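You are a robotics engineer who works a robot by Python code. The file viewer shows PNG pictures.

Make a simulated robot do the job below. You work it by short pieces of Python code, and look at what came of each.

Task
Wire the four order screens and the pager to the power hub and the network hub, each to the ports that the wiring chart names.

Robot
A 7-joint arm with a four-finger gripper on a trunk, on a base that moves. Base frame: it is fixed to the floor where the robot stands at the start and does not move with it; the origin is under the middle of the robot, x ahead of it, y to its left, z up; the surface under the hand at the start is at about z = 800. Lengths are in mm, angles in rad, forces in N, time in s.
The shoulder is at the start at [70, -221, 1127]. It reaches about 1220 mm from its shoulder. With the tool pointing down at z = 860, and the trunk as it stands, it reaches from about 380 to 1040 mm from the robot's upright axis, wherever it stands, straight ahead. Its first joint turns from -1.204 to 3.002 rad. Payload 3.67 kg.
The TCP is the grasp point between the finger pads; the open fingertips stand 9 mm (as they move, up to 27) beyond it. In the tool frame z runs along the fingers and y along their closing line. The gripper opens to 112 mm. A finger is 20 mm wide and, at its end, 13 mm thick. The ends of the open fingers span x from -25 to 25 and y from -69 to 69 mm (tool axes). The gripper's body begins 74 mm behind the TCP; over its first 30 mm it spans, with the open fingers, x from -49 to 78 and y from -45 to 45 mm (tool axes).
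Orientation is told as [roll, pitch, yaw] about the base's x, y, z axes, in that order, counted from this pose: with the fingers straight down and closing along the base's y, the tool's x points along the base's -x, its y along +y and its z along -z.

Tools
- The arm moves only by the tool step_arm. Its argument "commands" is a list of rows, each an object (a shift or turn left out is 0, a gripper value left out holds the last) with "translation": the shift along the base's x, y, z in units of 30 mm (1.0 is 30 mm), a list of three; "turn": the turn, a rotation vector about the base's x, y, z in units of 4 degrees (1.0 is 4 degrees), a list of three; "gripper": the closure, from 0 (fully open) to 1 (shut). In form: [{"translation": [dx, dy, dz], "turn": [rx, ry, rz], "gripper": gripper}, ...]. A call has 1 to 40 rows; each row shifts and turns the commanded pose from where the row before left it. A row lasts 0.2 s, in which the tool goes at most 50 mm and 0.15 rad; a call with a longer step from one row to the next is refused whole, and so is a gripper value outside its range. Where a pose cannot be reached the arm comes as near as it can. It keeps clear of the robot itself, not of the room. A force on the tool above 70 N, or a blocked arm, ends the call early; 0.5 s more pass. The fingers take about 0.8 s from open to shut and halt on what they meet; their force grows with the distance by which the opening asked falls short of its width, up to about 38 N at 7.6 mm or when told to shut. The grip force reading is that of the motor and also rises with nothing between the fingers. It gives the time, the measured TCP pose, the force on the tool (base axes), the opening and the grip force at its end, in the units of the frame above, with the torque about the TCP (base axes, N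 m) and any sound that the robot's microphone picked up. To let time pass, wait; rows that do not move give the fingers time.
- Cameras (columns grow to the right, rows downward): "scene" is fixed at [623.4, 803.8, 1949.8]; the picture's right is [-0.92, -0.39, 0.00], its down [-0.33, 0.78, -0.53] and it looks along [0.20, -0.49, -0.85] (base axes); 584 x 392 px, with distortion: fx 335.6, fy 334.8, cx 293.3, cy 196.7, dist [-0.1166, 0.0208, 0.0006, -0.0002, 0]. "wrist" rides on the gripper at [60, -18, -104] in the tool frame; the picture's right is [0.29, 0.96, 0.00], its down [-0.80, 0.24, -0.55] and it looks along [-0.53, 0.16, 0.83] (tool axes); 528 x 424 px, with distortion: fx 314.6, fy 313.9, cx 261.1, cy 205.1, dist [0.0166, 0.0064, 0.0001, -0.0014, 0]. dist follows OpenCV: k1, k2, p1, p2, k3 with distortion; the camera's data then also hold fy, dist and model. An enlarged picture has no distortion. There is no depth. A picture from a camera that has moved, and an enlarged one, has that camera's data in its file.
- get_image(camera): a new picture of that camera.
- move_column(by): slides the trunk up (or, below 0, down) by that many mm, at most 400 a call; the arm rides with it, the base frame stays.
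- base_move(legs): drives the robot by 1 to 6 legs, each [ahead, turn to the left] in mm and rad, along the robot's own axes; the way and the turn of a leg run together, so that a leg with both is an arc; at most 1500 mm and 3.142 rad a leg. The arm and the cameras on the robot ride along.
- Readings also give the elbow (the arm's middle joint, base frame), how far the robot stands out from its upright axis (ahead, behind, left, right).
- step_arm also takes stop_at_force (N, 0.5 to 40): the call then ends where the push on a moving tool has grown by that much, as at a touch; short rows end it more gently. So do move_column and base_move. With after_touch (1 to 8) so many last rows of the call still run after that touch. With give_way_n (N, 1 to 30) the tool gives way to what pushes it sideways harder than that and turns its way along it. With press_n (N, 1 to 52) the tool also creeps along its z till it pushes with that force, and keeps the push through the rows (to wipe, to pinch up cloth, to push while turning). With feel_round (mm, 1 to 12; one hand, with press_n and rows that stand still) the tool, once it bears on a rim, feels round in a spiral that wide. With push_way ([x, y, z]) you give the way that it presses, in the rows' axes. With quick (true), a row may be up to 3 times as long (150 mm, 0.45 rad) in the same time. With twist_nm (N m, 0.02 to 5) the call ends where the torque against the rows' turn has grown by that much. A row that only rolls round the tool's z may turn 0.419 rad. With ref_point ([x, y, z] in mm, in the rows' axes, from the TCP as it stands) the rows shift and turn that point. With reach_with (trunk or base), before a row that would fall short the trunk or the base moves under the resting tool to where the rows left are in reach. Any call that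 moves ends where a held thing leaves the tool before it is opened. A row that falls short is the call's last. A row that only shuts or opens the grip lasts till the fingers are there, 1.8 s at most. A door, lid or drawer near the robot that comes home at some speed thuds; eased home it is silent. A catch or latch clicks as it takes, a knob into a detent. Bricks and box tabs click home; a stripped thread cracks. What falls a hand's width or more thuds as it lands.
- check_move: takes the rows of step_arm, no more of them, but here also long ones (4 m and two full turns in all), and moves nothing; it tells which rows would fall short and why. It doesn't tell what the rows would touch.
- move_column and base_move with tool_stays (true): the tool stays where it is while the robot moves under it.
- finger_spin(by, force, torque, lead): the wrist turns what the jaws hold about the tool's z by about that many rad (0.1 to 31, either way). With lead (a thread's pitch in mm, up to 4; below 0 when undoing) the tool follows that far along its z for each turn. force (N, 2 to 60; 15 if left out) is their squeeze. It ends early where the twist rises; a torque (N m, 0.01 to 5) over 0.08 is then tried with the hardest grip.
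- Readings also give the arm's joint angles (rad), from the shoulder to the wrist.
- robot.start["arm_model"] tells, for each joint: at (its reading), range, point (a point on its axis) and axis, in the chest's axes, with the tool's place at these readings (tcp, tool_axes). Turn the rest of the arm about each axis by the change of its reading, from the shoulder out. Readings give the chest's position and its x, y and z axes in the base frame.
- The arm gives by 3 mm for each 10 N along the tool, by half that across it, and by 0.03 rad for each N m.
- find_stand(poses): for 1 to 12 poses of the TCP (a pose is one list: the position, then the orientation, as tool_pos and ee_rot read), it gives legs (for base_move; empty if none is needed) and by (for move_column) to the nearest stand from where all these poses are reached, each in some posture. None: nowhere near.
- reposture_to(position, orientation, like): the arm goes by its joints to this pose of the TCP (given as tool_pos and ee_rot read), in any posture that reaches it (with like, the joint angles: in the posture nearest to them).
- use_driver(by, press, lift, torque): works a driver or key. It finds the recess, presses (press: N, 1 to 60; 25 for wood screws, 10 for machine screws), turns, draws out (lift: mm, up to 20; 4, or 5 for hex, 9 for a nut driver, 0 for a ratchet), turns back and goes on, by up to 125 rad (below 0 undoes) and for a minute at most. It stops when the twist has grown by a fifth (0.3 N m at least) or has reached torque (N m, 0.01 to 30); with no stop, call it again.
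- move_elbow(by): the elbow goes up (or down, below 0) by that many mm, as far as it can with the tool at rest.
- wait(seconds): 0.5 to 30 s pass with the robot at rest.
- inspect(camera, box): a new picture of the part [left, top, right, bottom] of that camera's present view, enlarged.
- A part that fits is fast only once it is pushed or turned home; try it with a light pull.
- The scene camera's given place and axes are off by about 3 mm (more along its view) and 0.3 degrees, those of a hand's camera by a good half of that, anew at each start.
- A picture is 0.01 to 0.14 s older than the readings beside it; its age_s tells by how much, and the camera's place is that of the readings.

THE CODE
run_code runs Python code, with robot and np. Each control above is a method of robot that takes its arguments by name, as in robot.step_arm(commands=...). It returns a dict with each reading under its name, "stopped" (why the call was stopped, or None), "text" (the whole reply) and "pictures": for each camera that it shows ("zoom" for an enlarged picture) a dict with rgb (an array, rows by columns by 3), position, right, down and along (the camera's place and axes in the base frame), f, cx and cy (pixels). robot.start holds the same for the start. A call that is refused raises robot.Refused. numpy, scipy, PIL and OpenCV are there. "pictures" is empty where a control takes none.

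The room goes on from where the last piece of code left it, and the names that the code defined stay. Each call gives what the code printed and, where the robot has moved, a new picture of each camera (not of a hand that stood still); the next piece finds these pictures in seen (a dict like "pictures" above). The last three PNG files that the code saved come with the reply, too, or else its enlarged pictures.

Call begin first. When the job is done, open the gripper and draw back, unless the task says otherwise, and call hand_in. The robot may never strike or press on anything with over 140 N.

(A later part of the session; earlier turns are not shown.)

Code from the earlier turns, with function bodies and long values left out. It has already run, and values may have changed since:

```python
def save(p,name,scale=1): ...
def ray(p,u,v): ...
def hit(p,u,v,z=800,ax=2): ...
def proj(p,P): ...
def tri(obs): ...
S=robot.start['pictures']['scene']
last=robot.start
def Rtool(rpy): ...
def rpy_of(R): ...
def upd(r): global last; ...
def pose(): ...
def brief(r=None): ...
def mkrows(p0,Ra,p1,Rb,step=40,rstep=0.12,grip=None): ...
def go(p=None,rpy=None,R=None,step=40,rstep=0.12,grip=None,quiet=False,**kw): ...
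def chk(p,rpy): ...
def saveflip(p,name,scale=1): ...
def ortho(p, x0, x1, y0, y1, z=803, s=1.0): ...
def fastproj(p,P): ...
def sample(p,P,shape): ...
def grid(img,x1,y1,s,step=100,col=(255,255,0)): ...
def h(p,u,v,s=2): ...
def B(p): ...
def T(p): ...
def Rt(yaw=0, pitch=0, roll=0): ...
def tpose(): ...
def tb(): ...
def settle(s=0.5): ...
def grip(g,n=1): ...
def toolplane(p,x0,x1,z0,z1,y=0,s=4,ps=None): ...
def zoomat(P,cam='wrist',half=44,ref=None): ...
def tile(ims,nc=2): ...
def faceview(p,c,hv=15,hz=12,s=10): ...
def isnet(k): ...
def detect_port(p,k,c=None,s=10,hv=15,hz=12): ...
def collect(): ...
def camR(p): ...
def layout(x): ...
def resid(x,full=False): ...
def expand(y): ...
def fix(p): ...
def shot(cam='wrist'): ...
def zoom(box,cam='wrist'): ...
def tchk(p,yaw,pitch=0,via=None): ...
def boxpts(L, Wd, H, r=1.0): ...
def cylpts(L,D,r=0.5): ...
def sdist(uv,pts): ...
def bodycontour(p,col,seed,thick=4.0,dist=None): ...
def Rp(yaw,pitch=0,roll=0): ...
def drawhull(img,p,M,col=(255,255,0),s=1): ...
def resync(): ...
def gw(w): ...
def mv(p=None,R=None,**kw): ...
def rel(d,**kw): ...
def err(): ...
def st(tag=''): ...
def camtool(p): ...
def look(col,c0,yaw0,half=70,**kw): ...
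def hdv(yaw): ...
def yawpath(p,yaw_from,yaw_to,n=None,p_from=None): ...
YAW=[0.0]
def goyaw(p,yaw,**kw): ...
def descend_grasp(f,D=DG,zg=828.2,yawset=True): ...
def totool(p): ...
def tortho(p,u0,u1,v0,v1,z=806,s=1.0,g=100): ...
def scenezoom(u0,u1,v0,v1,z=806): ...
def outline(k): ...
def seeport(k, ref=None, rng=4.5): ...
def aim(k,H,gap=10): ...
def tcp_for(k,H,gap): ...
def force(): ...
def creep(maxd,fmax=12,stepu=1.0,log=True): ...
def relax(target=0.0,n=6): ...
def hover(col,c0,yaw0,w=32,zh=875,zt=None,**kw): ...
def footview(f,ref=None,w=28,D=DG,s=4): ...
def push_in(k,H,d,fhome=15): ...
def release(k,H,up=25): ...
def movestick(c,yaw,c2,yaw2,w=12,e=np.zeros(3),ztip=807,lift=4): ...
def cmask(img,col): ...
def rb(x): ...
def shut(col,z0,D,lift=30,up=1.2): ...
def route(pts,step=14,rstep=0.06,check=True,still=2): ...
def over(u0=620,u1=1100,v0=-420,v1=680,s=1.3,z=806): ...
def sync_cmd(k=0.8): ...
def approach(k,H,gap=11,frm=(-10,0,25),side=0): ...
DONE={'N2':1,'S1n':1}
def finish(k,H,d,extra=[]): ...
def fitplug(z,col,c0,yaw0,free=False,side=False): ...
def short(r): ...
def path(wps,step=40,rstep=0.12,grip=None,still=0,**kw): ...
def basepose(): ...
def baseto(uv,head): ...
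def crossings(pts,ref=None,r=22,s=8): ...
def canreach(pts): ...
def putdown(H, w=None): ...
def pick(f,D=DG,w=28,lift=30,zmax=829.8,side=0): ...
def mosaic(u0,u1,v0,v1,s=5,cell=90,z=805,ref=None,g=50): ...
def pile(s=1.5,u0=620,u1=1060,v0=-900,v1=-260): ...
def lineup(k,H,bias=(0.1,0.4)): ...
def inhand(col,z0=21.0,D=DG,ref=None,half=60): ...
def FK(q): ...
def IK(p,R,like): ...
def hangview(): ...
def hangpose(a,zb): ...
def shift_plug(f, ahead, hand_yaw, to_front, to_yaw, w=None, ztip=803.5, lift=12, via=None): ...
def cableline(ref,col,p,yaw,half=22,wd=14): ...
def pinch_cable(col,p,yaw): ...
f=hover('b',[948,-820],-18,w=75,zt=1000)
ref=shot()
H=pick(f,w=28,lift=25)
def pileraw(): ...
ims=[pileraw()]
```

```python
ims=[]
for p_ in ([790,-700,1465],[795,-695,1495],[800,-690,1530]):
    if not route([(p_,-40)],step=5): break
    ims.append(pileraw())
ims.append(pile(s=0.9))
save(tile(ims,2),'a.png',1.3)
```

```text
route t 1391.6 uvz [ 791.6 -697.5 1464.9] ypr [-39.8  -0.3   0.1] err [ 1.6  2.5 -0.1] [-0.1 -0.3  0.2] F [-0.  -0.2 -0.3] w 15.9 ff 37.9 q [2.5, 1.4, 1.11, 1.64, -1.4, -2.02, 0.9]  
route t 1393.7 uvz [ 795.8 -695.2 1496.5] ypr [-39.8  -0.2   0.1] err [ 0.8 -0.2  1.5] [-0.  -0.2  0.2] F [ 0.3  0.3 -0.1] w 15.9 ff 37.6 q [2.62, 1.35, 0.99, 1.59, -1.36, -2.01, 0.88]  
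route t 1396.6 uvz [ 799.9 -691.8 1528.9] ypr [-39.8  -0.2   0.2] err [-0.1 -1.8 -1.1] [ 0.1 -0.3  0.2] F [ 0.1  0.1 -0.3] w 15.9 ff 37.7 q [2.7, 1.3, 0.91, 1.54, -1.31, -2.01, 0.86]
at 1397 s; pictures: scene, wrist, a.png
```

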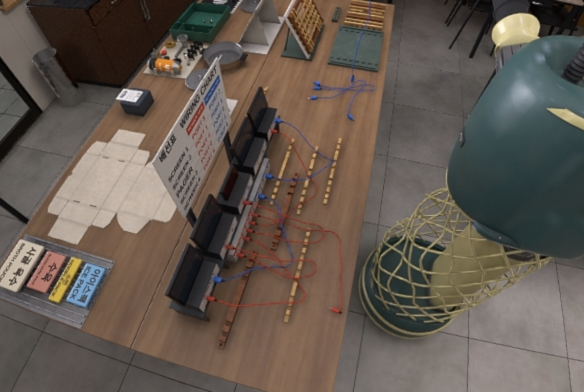

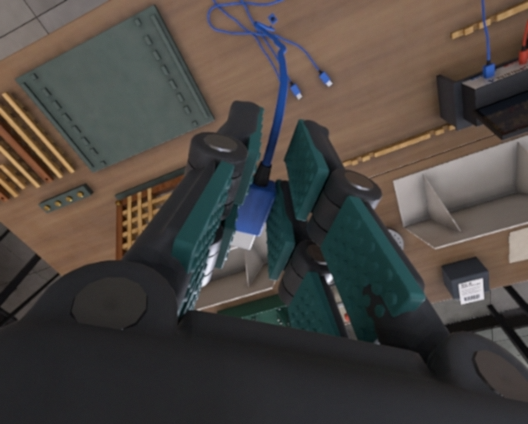

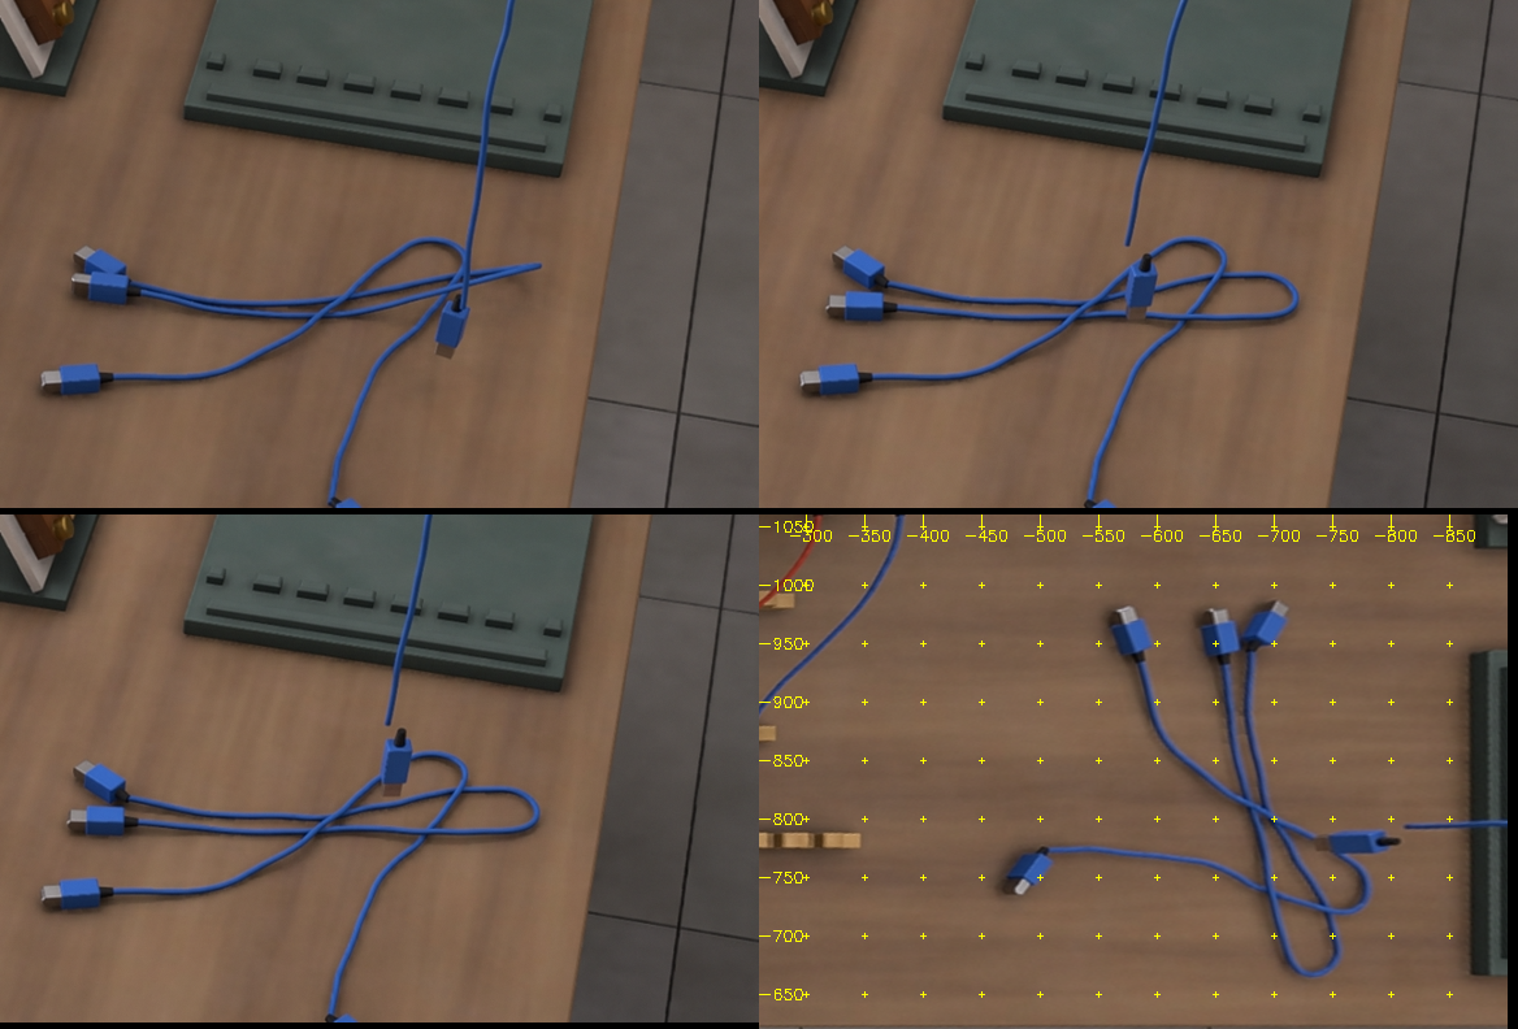

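```python
r=route([([830,-520,1535],-20),([790,-380,1530],0),([730,-315,1500],0)],step=8)
if r:
    settle(8.0)
    route([([730,-315,1465],0)],step=4); route([([730,-315,1446],0)],step=0.8)
    b1=zoomat(B([690,-290,810]),'scene',half=48,ref=S)
    route([([730,-235,1436],0),([730,-175,1395],0),([730,-120,1378],0)],step=5)
    b2=zoomat(B([690,-250,810]),'scene',half=48,ref=S)
    save(tile([b1['rgb'],b2['rgb']]),'a.png',1.3)
```

```text
route t 1412.8 uvz [ 730.9 -315.  1500.1] ypr [-0.   0.1  0.2] err [0.9 0.  0.1] [ 0.2  0.1 -0. ] F [-0.  -0.  -0.3] w 15.9 ff 37.3 q [2.66, 1.07, 1.04, 2.12, -0.93, -1.72, 0.93]  
route t 1423.2 uvz [ 728.6 -316.6 1465.4] ypr [-0.   0.   0.1] err [-1.4 -1.6  0.4] [ 0.1 -0.  -0. ] F [-0.3  0.6 -0.3] w 15.9 ff 37.6 q [2.64, 1.09, 1.01, 2.17, -0.97, -1.67, 0.94]  
route t 1428.5 uvz [ 728.9 -315.9 1445.5] ypr [-0.   0.   0.1] err [-1.1 -0.9 -0.5] [ 0.1 -0.  -0. ] F [ 0.2  0.1 -0.2] w 15.9 ff 37.7 q [2.61, 1.11, 1.01, 2.2, -1.0, -1.65, 0.96]  
route t 1438.4 uvz [ 728.4 -119.  1378.8] ypr [-0.   0.1  0.2] err [-1.6  1.   0.8] [ 0.2  0.1 -0. ] F [-0.5 -0.1  0.2] w 15.9 ff 37.8 q [2.46, 0.71, 1.07, 2.26, -0.96, -1.31, 1.26]
at 1439 s; pictures: scene, wrist, a.png
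```

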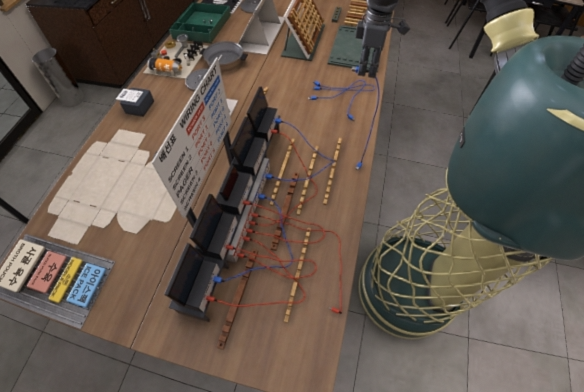

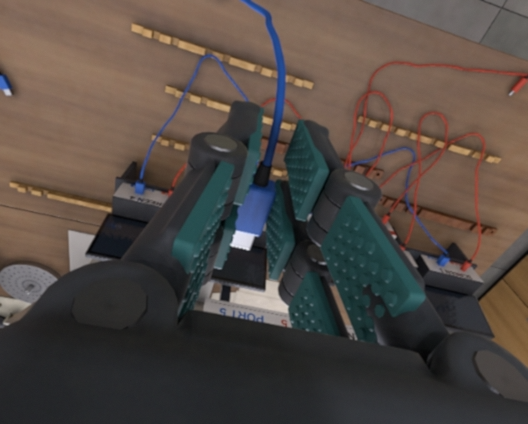

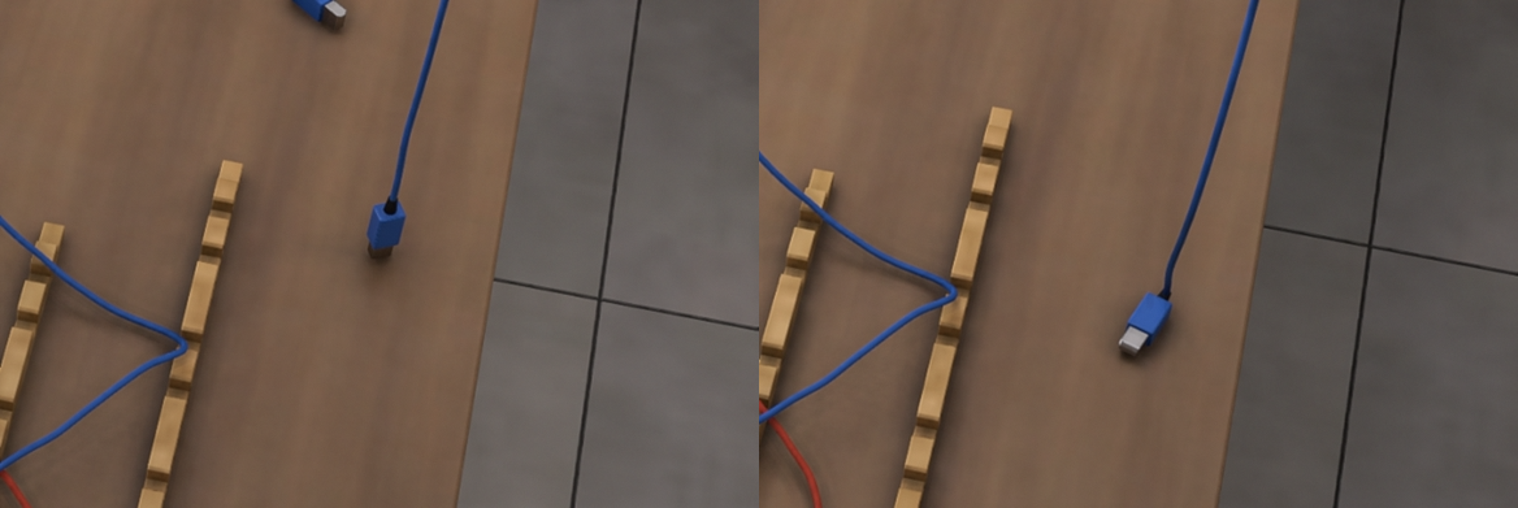

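```python
st()
print(YAW, DONE)
import inspect as _i
im=over()
```

```text
t 1438.4 uvz [ 728.4 -119.  1378.8] ypr [-0.   0.1  0.2] err [-1.6  1.   0.8] [ 0.2  0.1 -0. ] F [-0.5 -0.1  0.2] w 15.9 ff 37.8 q [2.46, 0.71, 1.07, 2.26, -0.96, -1.31, 1.26]  
[0] {'N2': 1, 'S1n': 1, 'P3': 1, 'S1p': 1, 'S4p': 1, 'P1': 1, 'S2p': 1, 'P5': 1, 'P6': 1, 'N5': 1, 'S4n': 1, 'P4': 1, 'PGp': 1}
at 1439 s; pictures: 1633_zoom.png
```

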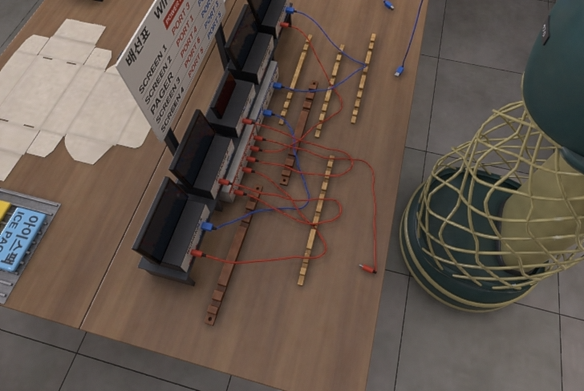

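```python
print(type(im))
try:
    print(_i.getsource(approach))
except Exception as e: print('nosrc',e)
p=robot.get_image(camera='scene')['pictures']['scene']
o=tortho(p,600,1100,-420,680,806,1.3,50)
print(type(o))
save(o,'a.png') if not isinstance(o,str) else None
```

```text
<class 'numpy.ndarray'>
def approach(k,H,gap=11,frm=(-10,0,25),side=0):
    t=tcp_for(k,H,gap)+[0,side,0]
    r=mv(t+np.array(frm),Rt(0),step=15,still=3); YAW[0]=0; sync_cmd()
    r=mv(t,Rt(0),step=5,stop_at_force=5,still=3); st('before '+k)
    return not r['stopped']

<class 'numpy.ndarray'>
at 1439 s; pictures: a.png
```

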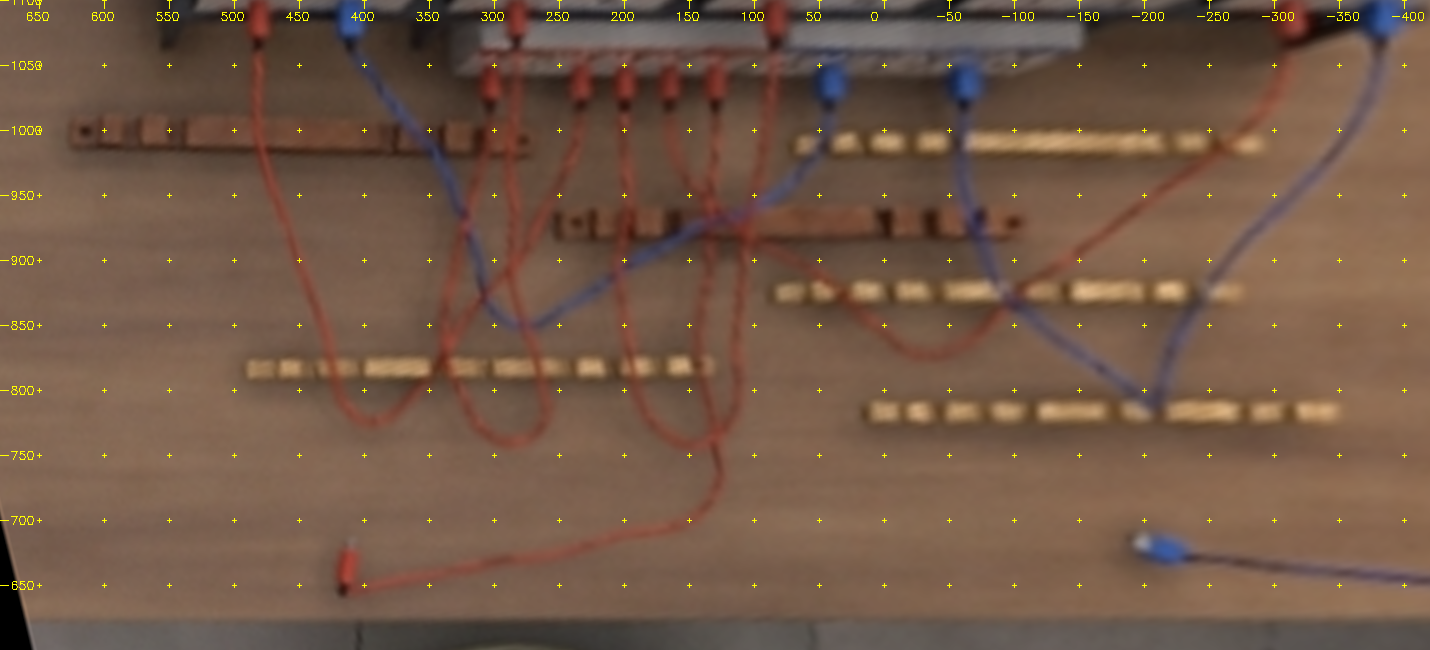

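```python
z=zoomat(B([680,-205,810]),'scene',35)
```

```text
at 1439 s; pictures: 1636_zoom.png
```

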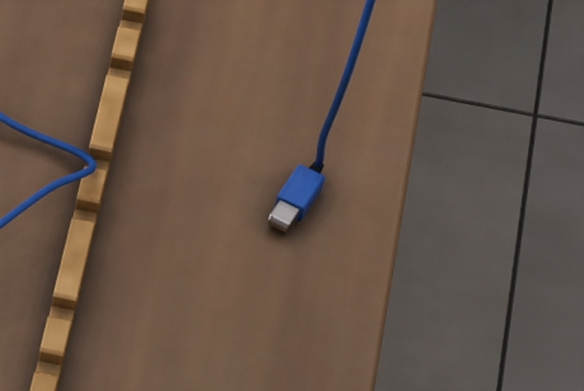

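```python
r=route([((745,-20,1378),0),((745,75,1378),0)],step=10)
settle(0.6)
z=zoomat(B([690,-185,810]),'scene',45)
```

```text
route t 1443.4 uvz [ 742.6   77.  1379.1] ypr [-0.   0.   0.2] err [-2.4  2.   1.1] [ 0.2 -0.  -0. ] F [ 0.2  0.  -0.2] w 15.9 ff 37.7 q [2.39, 0.31, 1.19, 2.05, -0.88, -1.2, 1.42]
at 1444 s; pictures: scene, wrist, 1641_zoom.png
```

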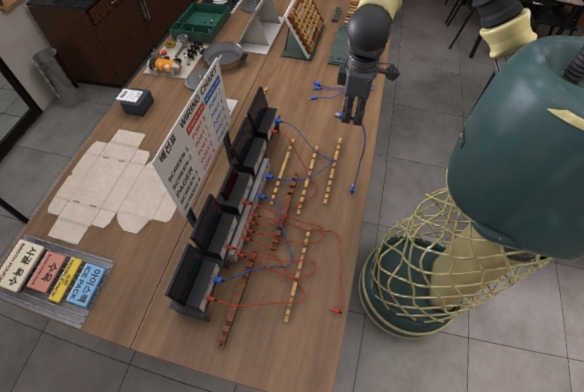

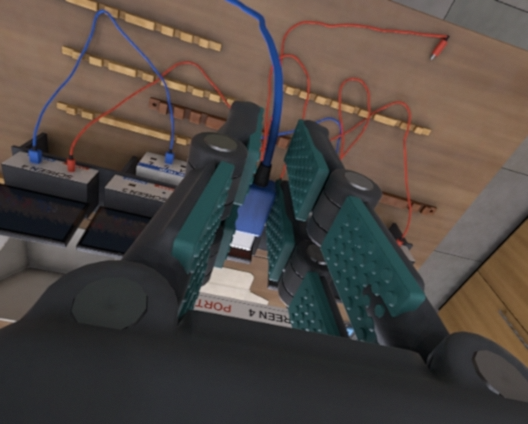

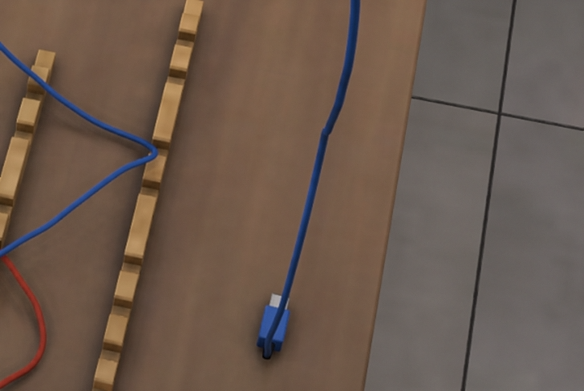

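```python
r=route([((738,110,1300),0),((748,125,1200),0),((800,105,1100),0),((880,88,1000),0),((965,83,900),0)],step=12)
settle(0.4)
p=robot.get_image(camera='scene')['pictures']['scene']
save(tortho(p,600,1100,-420,680,806,1.3,50),'a.png')
```

```text
route t 1455.5 uvz [962.4  84.1 901. ] ypr [-0.1 -0.2  0.2] err [-2.6  1.1  1. ] [ 0.2 -0.2 -0.1] F [-0.1  0.  -0.4] w 15.9 ff 38.3 q [1.72, 0.04, 0.77, 1.49, -1.29, -0.8, 1.24]  
Traceback (most recent call last):
  File "code104", line 2, in <module>
    settle(0.4)
    ~~~~~~^^^^^
  File "code10", line 13, in settle
    def settle(s=0.5): return upd(robot.wait(seconds=s))
                                  ~~~~~~~~~~^^^^^^^^^^^
Refused: 0.4 is not a number from 0.5 to 30
at 1456 s; pictures: scene, wrist
```

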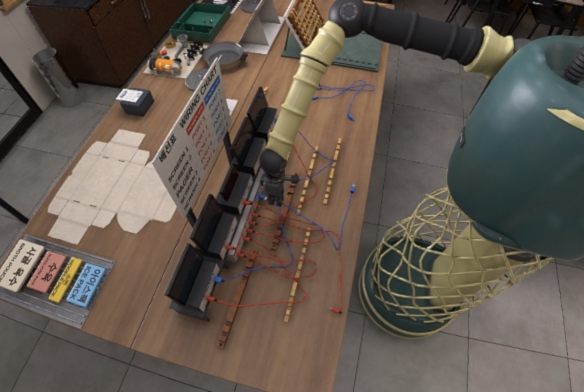

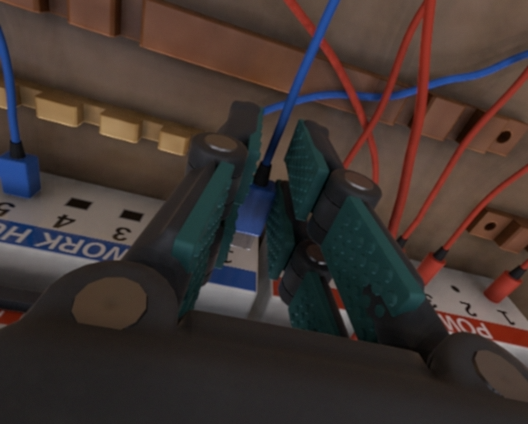

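```python
k='N1'
if approach(k,H,frm=(-6,0,25)):
    d,H,ims=lineup(k,H)
    save(tile(ims),'a.png',1.0)
    print(d)
```

```text
before N1 t 1458.8 uvz [990.1  83.6 851. ] ypr [-0.   0.3  0.1] err [-0.2 -0.1  1.7] [ 0.1  0.3 -0. ] F [ 0.1  0.3 -0.1] w 15.9 ff 38.1 q [1.64, 0.01, 0.76, 1.35, -1.25, -0.81, 1.15]  
in hand [-35.5  -0.5  20.9   0.1   0.   -0.1] tip [-48.5  -0.5  20.9] cost 22.9 124
in-hand fits differ [-2.06  0.22 -0.01]
N1 seen off [ 0.  -0.3  0.3] q 0.64 port-tip [11.56  0.77 -0.39] tool [989.7  82.8 850.4] [990.1  83.6 851. ]
N1 seen off [0.  0.3 0.4] q 0.61 port-tip [7.47 0.19 1.39] tool [994.   83.9 848.7] [993.8  82.9 848. ]
N1 seen off [ 0.   0.4 -0.6] q 0.59 port-tip [7.35 0.42 0.43] tool [994.1  83.8 849.2] [993.9  82.8 848.5]
[7.35 0.42 0.43]
at 1461 s; pictures: scene, wrist, a.png
```

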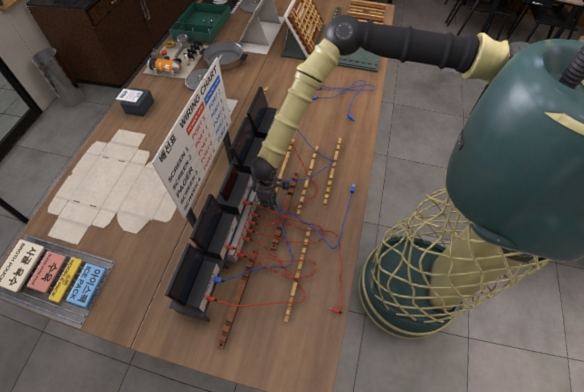

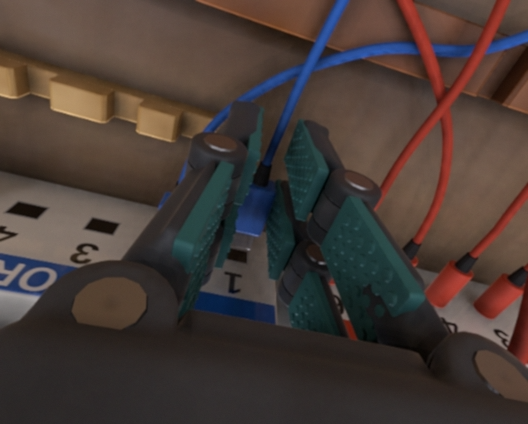

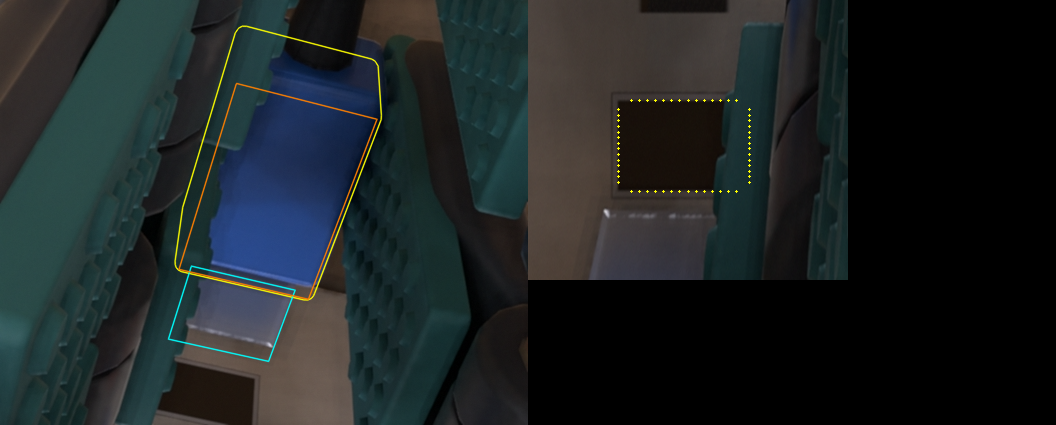

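```python
ok=finish(k,H,d)
print(ok)
if ok: rel([-40,0,70]); st()
```

```text
-1.5:(0.1 0.0 0.4) -0.5:(0.1 0.1 -0.4) 0.5:(0.0 -0.3 -0.1) 1.5:(0.2 -0.2 0.2) 2.5:(0.2 0.3 -0.2) 3.1:(-1.5 -0.4 -2.2) 4.0:(-1.8 -1.1 -2.2) 4.8:(-2.3 -1.1 -0.7) 5.4:(-3.6 -0.7 0.1) 6.7:(-2.6 -1.0 0.1) 7.4:(-3.7 -1.1 0.1) 7.7:(-6.0 -1.7 0.7) 8.9:(-5.3 -1.7 0.4) 9.7:(-6.1 -0.6 0.7) 10.2:(-7.8 -0.7 0.3) 10.8:(-8.9 -0.7 0.8) 11.3:(-10.5 -0.1 0.5) 13.2:(-7.6 0.3 -0.1) snap 14.2:(-7.7 -0.3 0.1) 14.5:(-10.0 0.8 0.0) 14.5:(-13.2 0.2 0.6)
N1 home side shift [-0.9 -0.8]
light pull [ 2.1  1.1 -2.8] drew 0.7 
off t 1494.7 uvz [989.1  83.1 898.2] ypr [0.1 0.3 0.2] err [ 1.3 -1.9  0.7] [0.2 0.3 0.1] F [-0.8 -0.   0.1] w 23.9 ff 0.1 q [1.7, 0.03, 0.78, 1.41, -1.24, -0.83, 1.16]  
True
 t 1495.9 uvz [947.6  83.7 966.8] ypr [0.1 0.2 0.2] err [-0.1 -1.3 -0.7] [0.2 0.2 0.1] F [0.7 0.4 0.5] w 23.9 ff 0.0 q [1.83, 0.06, 0.8, 1.59, -1.24, -0.84, 1.26]
at 1496 s; pictures: scene, wrist, a.png
```

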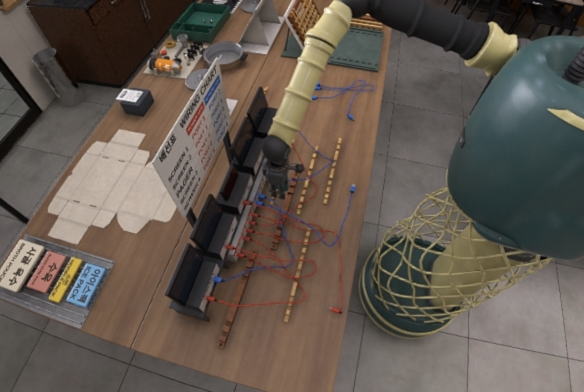

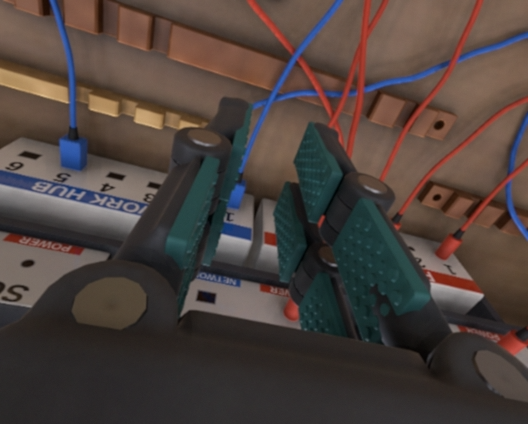

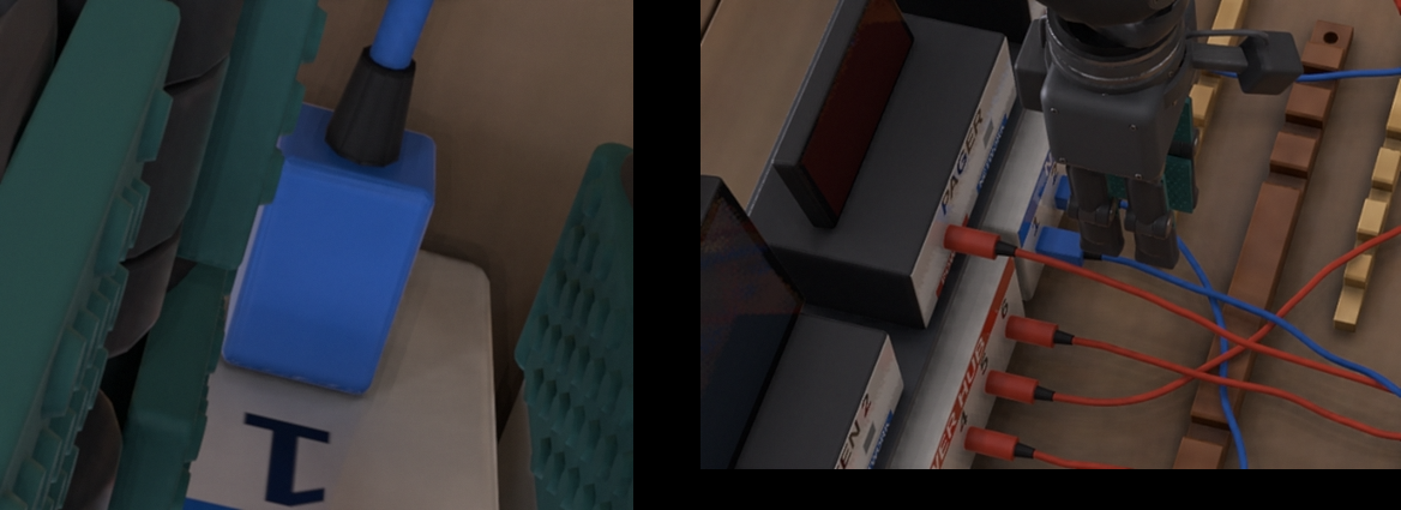

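```python
p=robot.get_image(camera='scene')['pictures']['scene']
a=tortho(p,600,1100,-420,680,806,1.3,50)
z=zoomat(B([675,-100,810]),'scene',35)
save(a,'a.png'); save(z['rgb'],'b.png')
print([ (j['range']) for j in robot.start['arm_model']['joints']] if 'joints' in robot.start['arm_model'] else robot.start['arm_model'])
```

```text
{'at': [2.88608, 0.02356, 0.57002, 1.55491, -0.15917, -1.38474, 0.58067], 'range': [[-1.15192, 2.96706], [-0.40143, 2.56563], [-2.56563, 2.56563], [0.03491, 2.51327], [-2.86234, 2.86234], [-2.00713, 2.00713], [-3.00197, 3.00197]], 'point': [[69.8, -136.0, 0.1], [69.8, -221.3, 0.1], [109.2, -224.9, 151.0], [231.1, -213.7, 495.8], [366.0, -132.1, 502.9], [634.2, 43.8, 442.5], [634.3, 43.8, 387.5]], 'axis': [[0.0, -1.0, 0.0002], [0.9676, 0.0, -0.2526], [0.2526, -0.0235, 0.9673], [-0.5172, 0.8416, 0.1555], [0.8217, 0.5391, -0.185], [0.5486, -0.8361, 0.0003], [0.0002, -0.0003, -1.0]], 'slides': [False, False, False, False, False, False, False], 'tcp': [634.3, 43.8, 221.0], 'tool_axes': [[-1.0, 0.0001, -0.0002], [0.0001, 1.0, -0.0003], [0.0002, -0.0003, -1.0]]}
at 1496 s; pictures: a.png, b.png
```

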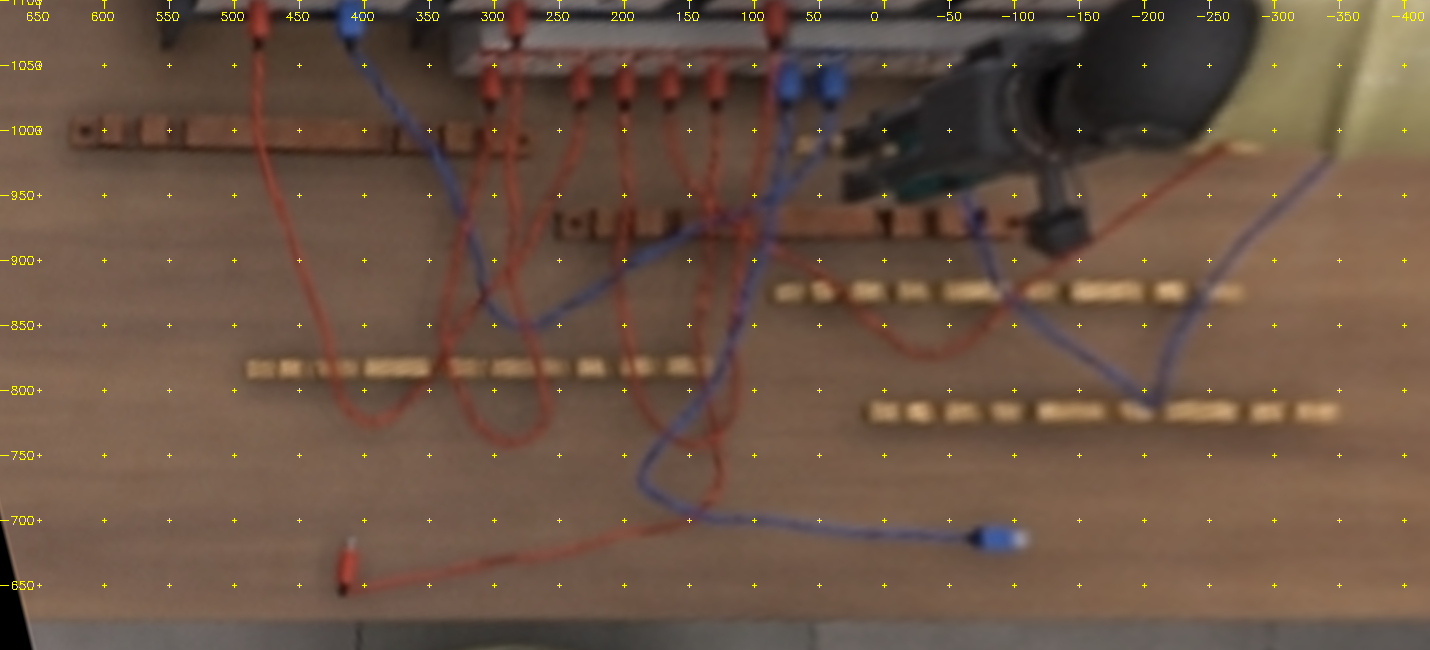

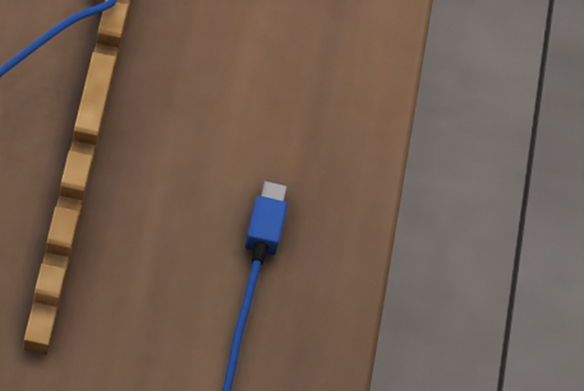

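```python
canreach([((800,0,960),-20),((686,-70,930),-90),((686,-70,828),-90)])
r=goyaw((720,-60,940),-40,grip=gw(75)); st()
canreach([((686,-70,930),-90),((686,-70,828),-90)])
```

```text
7 every row is in reach
 t 1498.0 uvz [720.4 -61.5 941.6] ypr [-39.9   0.1  -0.2] err [ 0.4 -1.5  1.6] [-0.1  0.2  0.1] F [ 0.1 -0.3 -1. ] w 74.7 ff 0.0 q [1.99, 0.14, 0.53, 2.22, -1.82, -0.55, 2.64]  
4 every row is in reach
at 1498 s; pictures: scene, wrist
```

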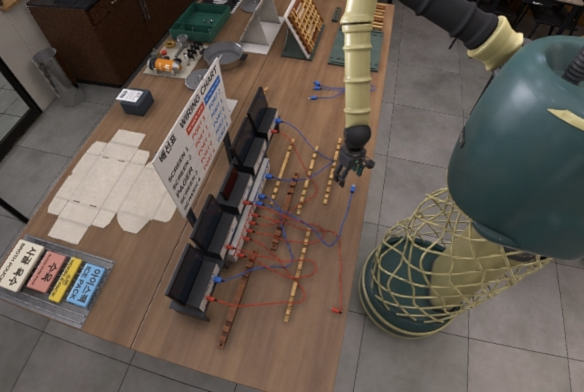

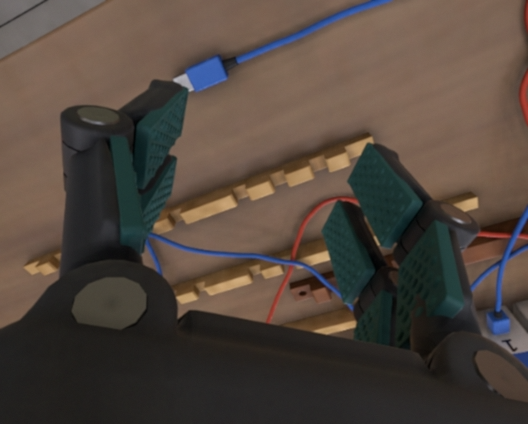

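```python
r=goyaw((686,-108,930),90,grip=gw(75),rstep=0.12); r=goyaw((686,-108,878),90,step=20,still=3); st()
f=look('b',[686,-88],-90)
save(tile([f['z']['rgb']]+([f['im']] if 'im' in f else [])),'a.png')
```

```text
t 1503.9 uvz [ 684.3 -109.   878.2] ypr [89.8  0.2 -0.2] err [-1.7 -1.   0.2] [-0.2 -0.2 -0.2] F [0.6 0.3 0. ] w 74.7 ff 0.0 q [1.97, -0.1, 0.26, 2.24, -2.48, -0.33, 1.1]  
plug b front [ 687.7 -103.3  807.4] yaw -91.2 misfit 0.27
at 1504 s; pictures: scene, wrist, a.png
```

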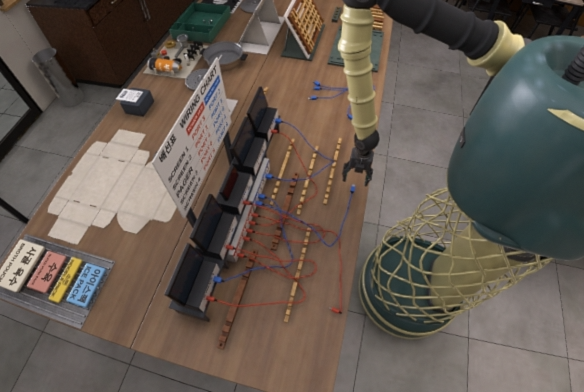

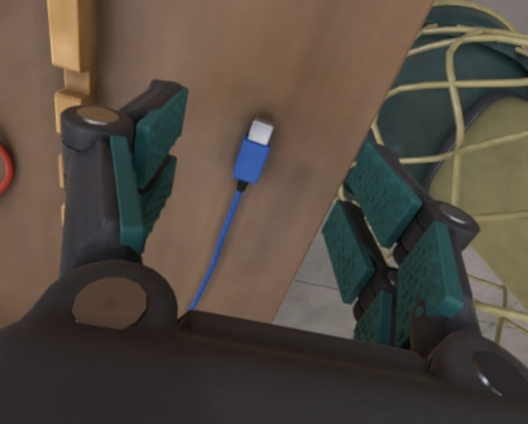

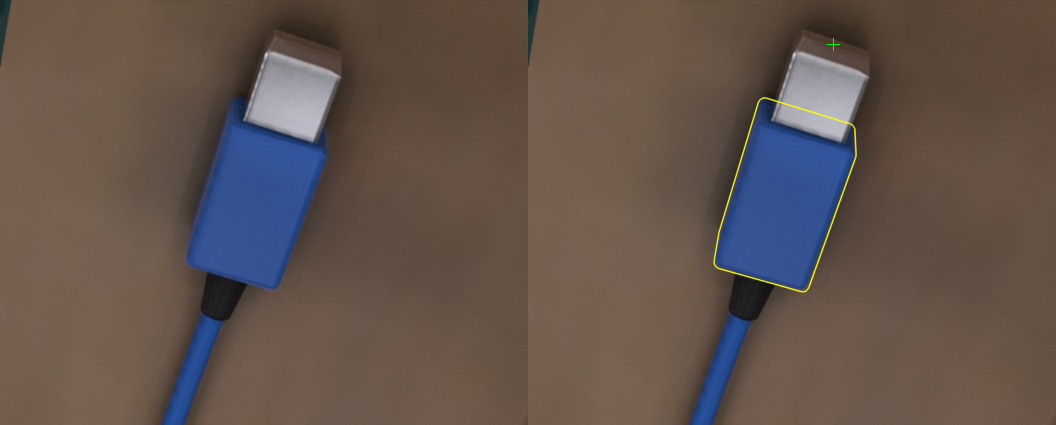

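```python
rel([0,0,25],still=1)
r=robot.move_elbow(by=-70); upd(r); st(); print(r.get('elbow'))
```

```text
t 1506.3 uvz [ 684.3 -108.9  902.5] ypr [89.9  0.2 -0.2] err [-1.7 -0.9 -0.5] [-0.2 -0.2 -0.1] F [-0.2  0.3  0.5] w 74.7 ff 0.1 q [1.9, 0.22, 0.47, 2.27, -2.08, -0.61, 0.52]  
[827.1, -230.6, 1526.9]
at 1506 s; pictures: scene, wrist
```

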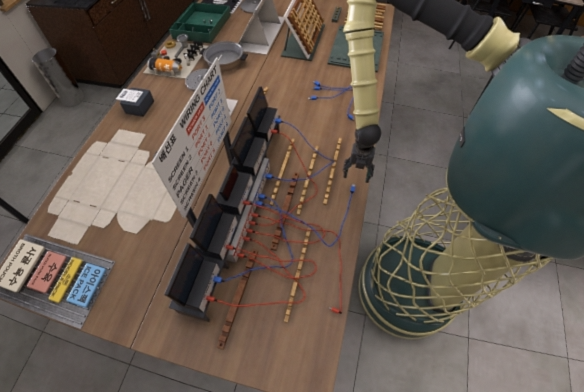

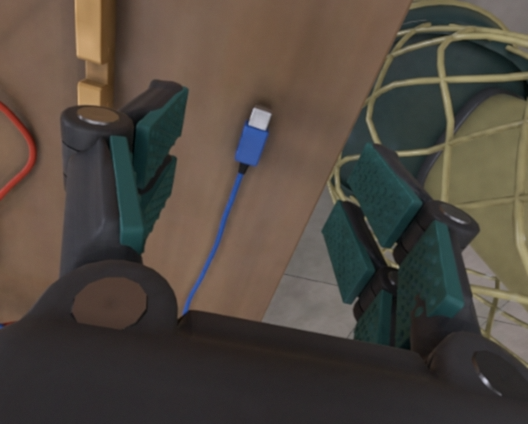

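```python
ok=shift_plug(f,-3,f['yaw']+180,(742,-42),-25,via=[((672,-45,890),120),((672,-12,885),150),((700,-22,862),155)])
print(ok); st()
rel([0,0,40],grip=gw(70),still=2)
p=robot.get_image(camera='scene')['pictures']['scene']
z=zoomat(B([710,-10,810]),'scene',40)
```

```text
down t 1510.8 uvz [688.8 -99.9 830.5] ypr [89.  -0.2  0.1] err [1.  0.4 0. ] [0.2 0.1 0.1] F [ 0.6  0.  -0.5] w 25.6 ff 0.0 q [1.75, 0.22, 0.48, 2.16, -2.16, -0.63, 0.56]  
pinch t 1511.8 uvz [ 689.1 -100.3  830.3] ypr [89.  -0.2  0.1] err [ 1.4  0.1 -0.2] [0.2 0.1 0.1] F [ 0.1 -0.2  0.1] w 16.3 ff 24.9 q [1.75, 0.22, 0.48, 2.16, -2.17, -0.63, 0.56]  
route t 1518.9 uvz [740.6 -40.8 843.6] ypr [155.1   0.   -0.1] err [ 1.3 -0.1  1.1] [ 0.1 -0.   0.1] F [-0.1  0.  -0.2] w 16.3 ff 24.2 q [1.93, -0.24, 0.27, 2.04, -2.16, -0.21, -0.25]  
True
 t 1522.9 uvz [741.7 -41.6 876.7] ypr [155.1   0.   -0.1] err [ 2.4 -0.9  2.2] [ 0.1 -0.   0.1] F [ 0.1 -0.4 -0.2] w 28.1 ff 0.0 q [2.01, -0.26, 0.27, 2.09, -2.15, -0.16, -0.23]
at 1524 s; pictures: scene, wrist, 1733_zoom.png
```

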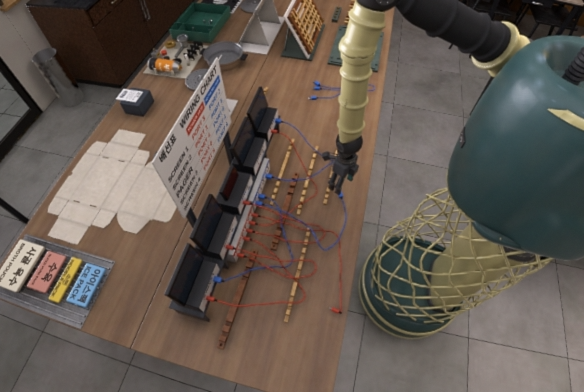

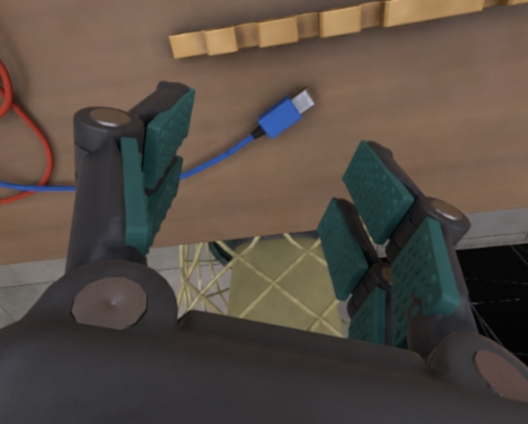

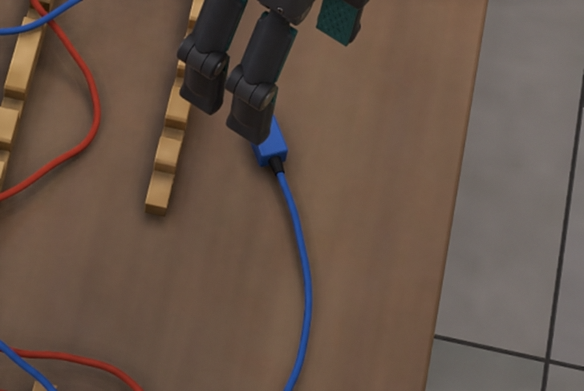

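```python
f=look('b',[733,-45],-58)
goyaw((730,-35,945),60,rstep=0.12)
r=robot.move_elbow(by=-150); upd(r); st(); print(r.get('elbow'))
save(tile([f['z']['rgb'],f['im']]),'a.png')
```

```text
plug b front [738.4 -65.  807.4] yaw -61.1 misfit 0.2 
 t 1529.2 uvz [729.8 -34.9 948.2] ypr [60.1  0.  -0.1] err [-0.2  0.1  3.2] [-0.  -0.   0.1] F [0.4 0.  0.8] w 70.1 ff 0.2 q [1.77, 0.38, 0.84, 2.18, -1.82, -0.93, 0.74]  
[828.7, -293.5, 1459.0]
at 1529 s; pictures: scene, wrist, a.png
```

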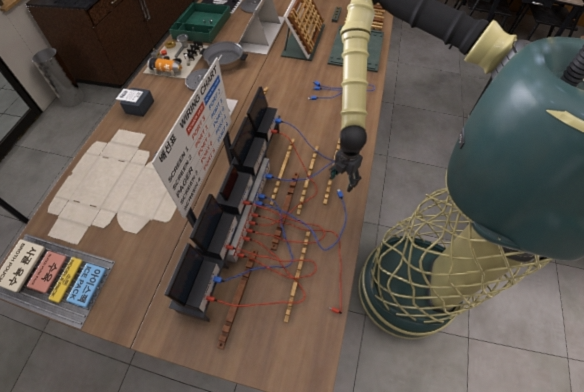

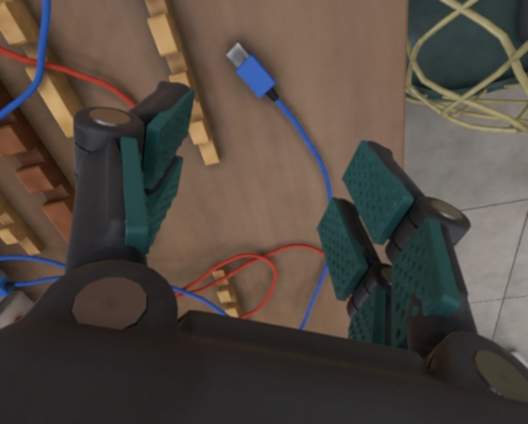

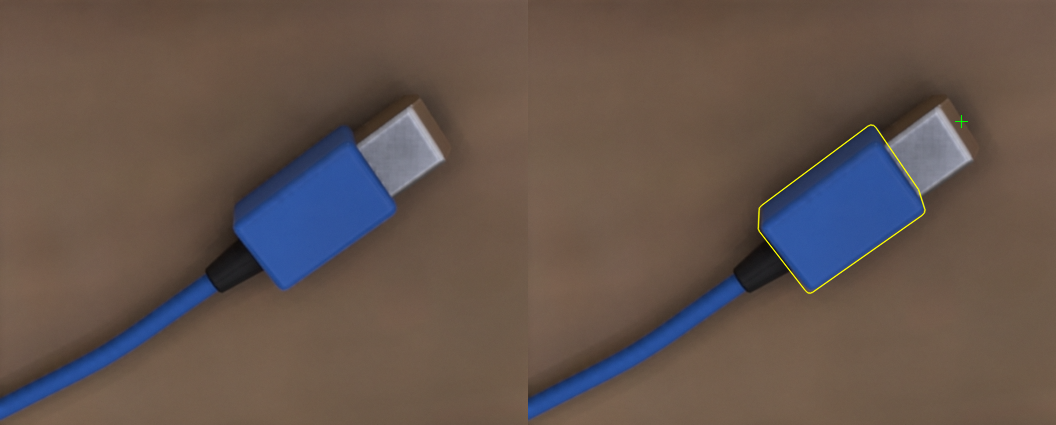

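```python
r=robot.move_elbow(by=-50); upd(r); st()
c=(f['front']-13*f['hd'])[:2]
f=hover('b',c,-61,w=75,zt=940)
save(tile([f['im'],footview(f)]),'a.png')
```

```text
t 1530.2 uvz [729.6 -34.9 947.8] ypr [60.1  0.1 -0.1] err [-0.4  0.1  2.8] [-0.1  0.   0.1] F [-0.5 -0.5  0.4] w 70.1 ff 0.1 q [1.69, 0.44, 0.92, 2.18, -1.85, -1.03, 0.71]  
hover t 1535.7 uvz [723.3 -34.9 876. ] ypr [-60.9   0.2  -0.1] err [0.9 1.3 1. ] [0.1 0.1 0.1] F [ 0.2 -0.2 -0. ] w 74.7 ff 0.2 q [1.38, 0.53, 1.11, 2.12, -2.03, -1.2, 2.74]  
plug b front [739.6 -64.5 807.4] yaw -61.0 misfit 0.19
at 1536 s; pictures: scene, wrist, a.png
```

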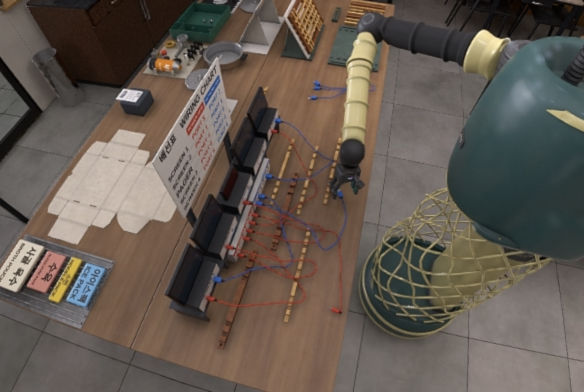

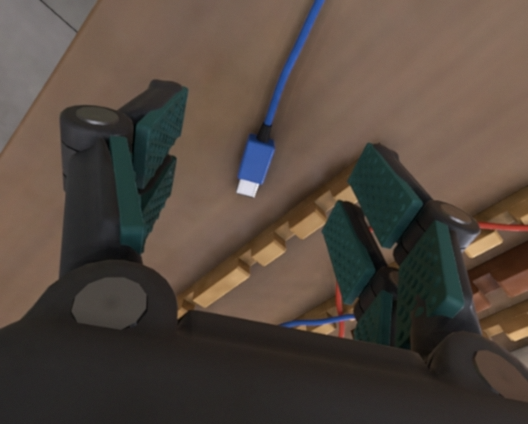

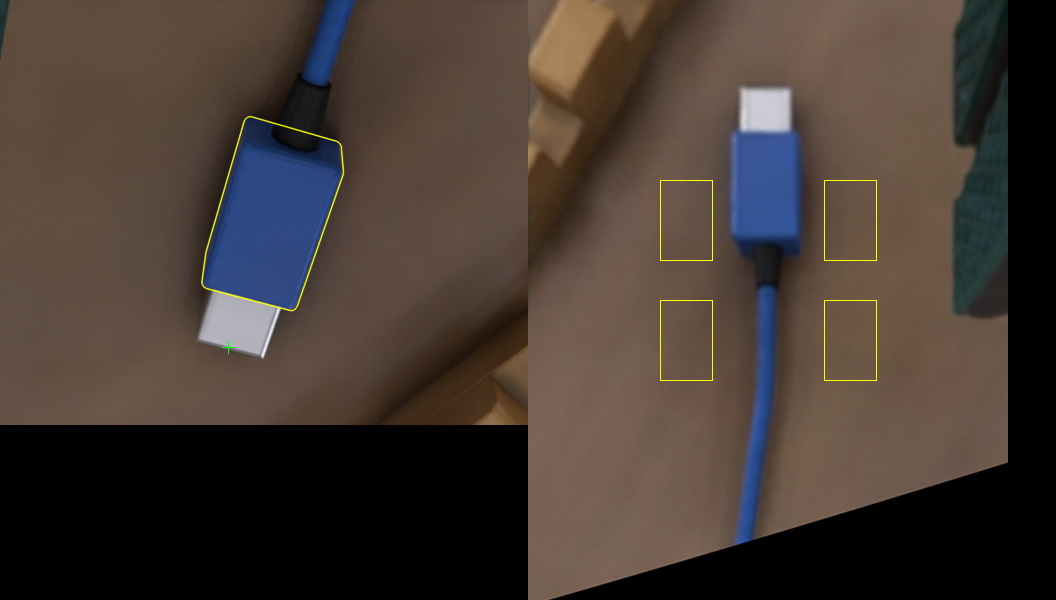

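```python
H=pick(f,D=33,w=28,lift=25)
if H: save(H['im'],'a.png')
st()
```

```text
plug b front [740.  -63.8 807.4] yaw -60.5 misfit 0.68 
fine [0.3 0.2 0. ]
touch at 828.5 829.0 True F [-0.4 -0.1 -0.4]
shut t 1543.2 uvz [723.4 -35.5 832.4] ypr [-60.9   0.1  -0.2] err [ 0.6 -0.2  2.2] [0. 0. 0.] F [ 0.1 -0.1  0.1] w 16.0 ff 37.8 q [1.32, 0.5, 1.08, 2.05, -2.08, -1.16, 2.74]  
in hand [-31.   -1.2  21.8  -0.7   0.    0.1] tip [-44.   -1.3  21.8] cost 4.9 88
 t 1544.5 uvz [724.2 -34.6 856. ] ypr [-60.9   0.1  -0.1] err [1.3 0.7 0.8] [ 0.1 -0.1 -0. ] F [-0.2  0.3  0.2] w 16.0 ff 37.1 q [1.36, 0.51, 1.09, 2.08, -2.05, -1.18, 2.75]
at 1545 s; pictures: scene, wrist, a.png
```

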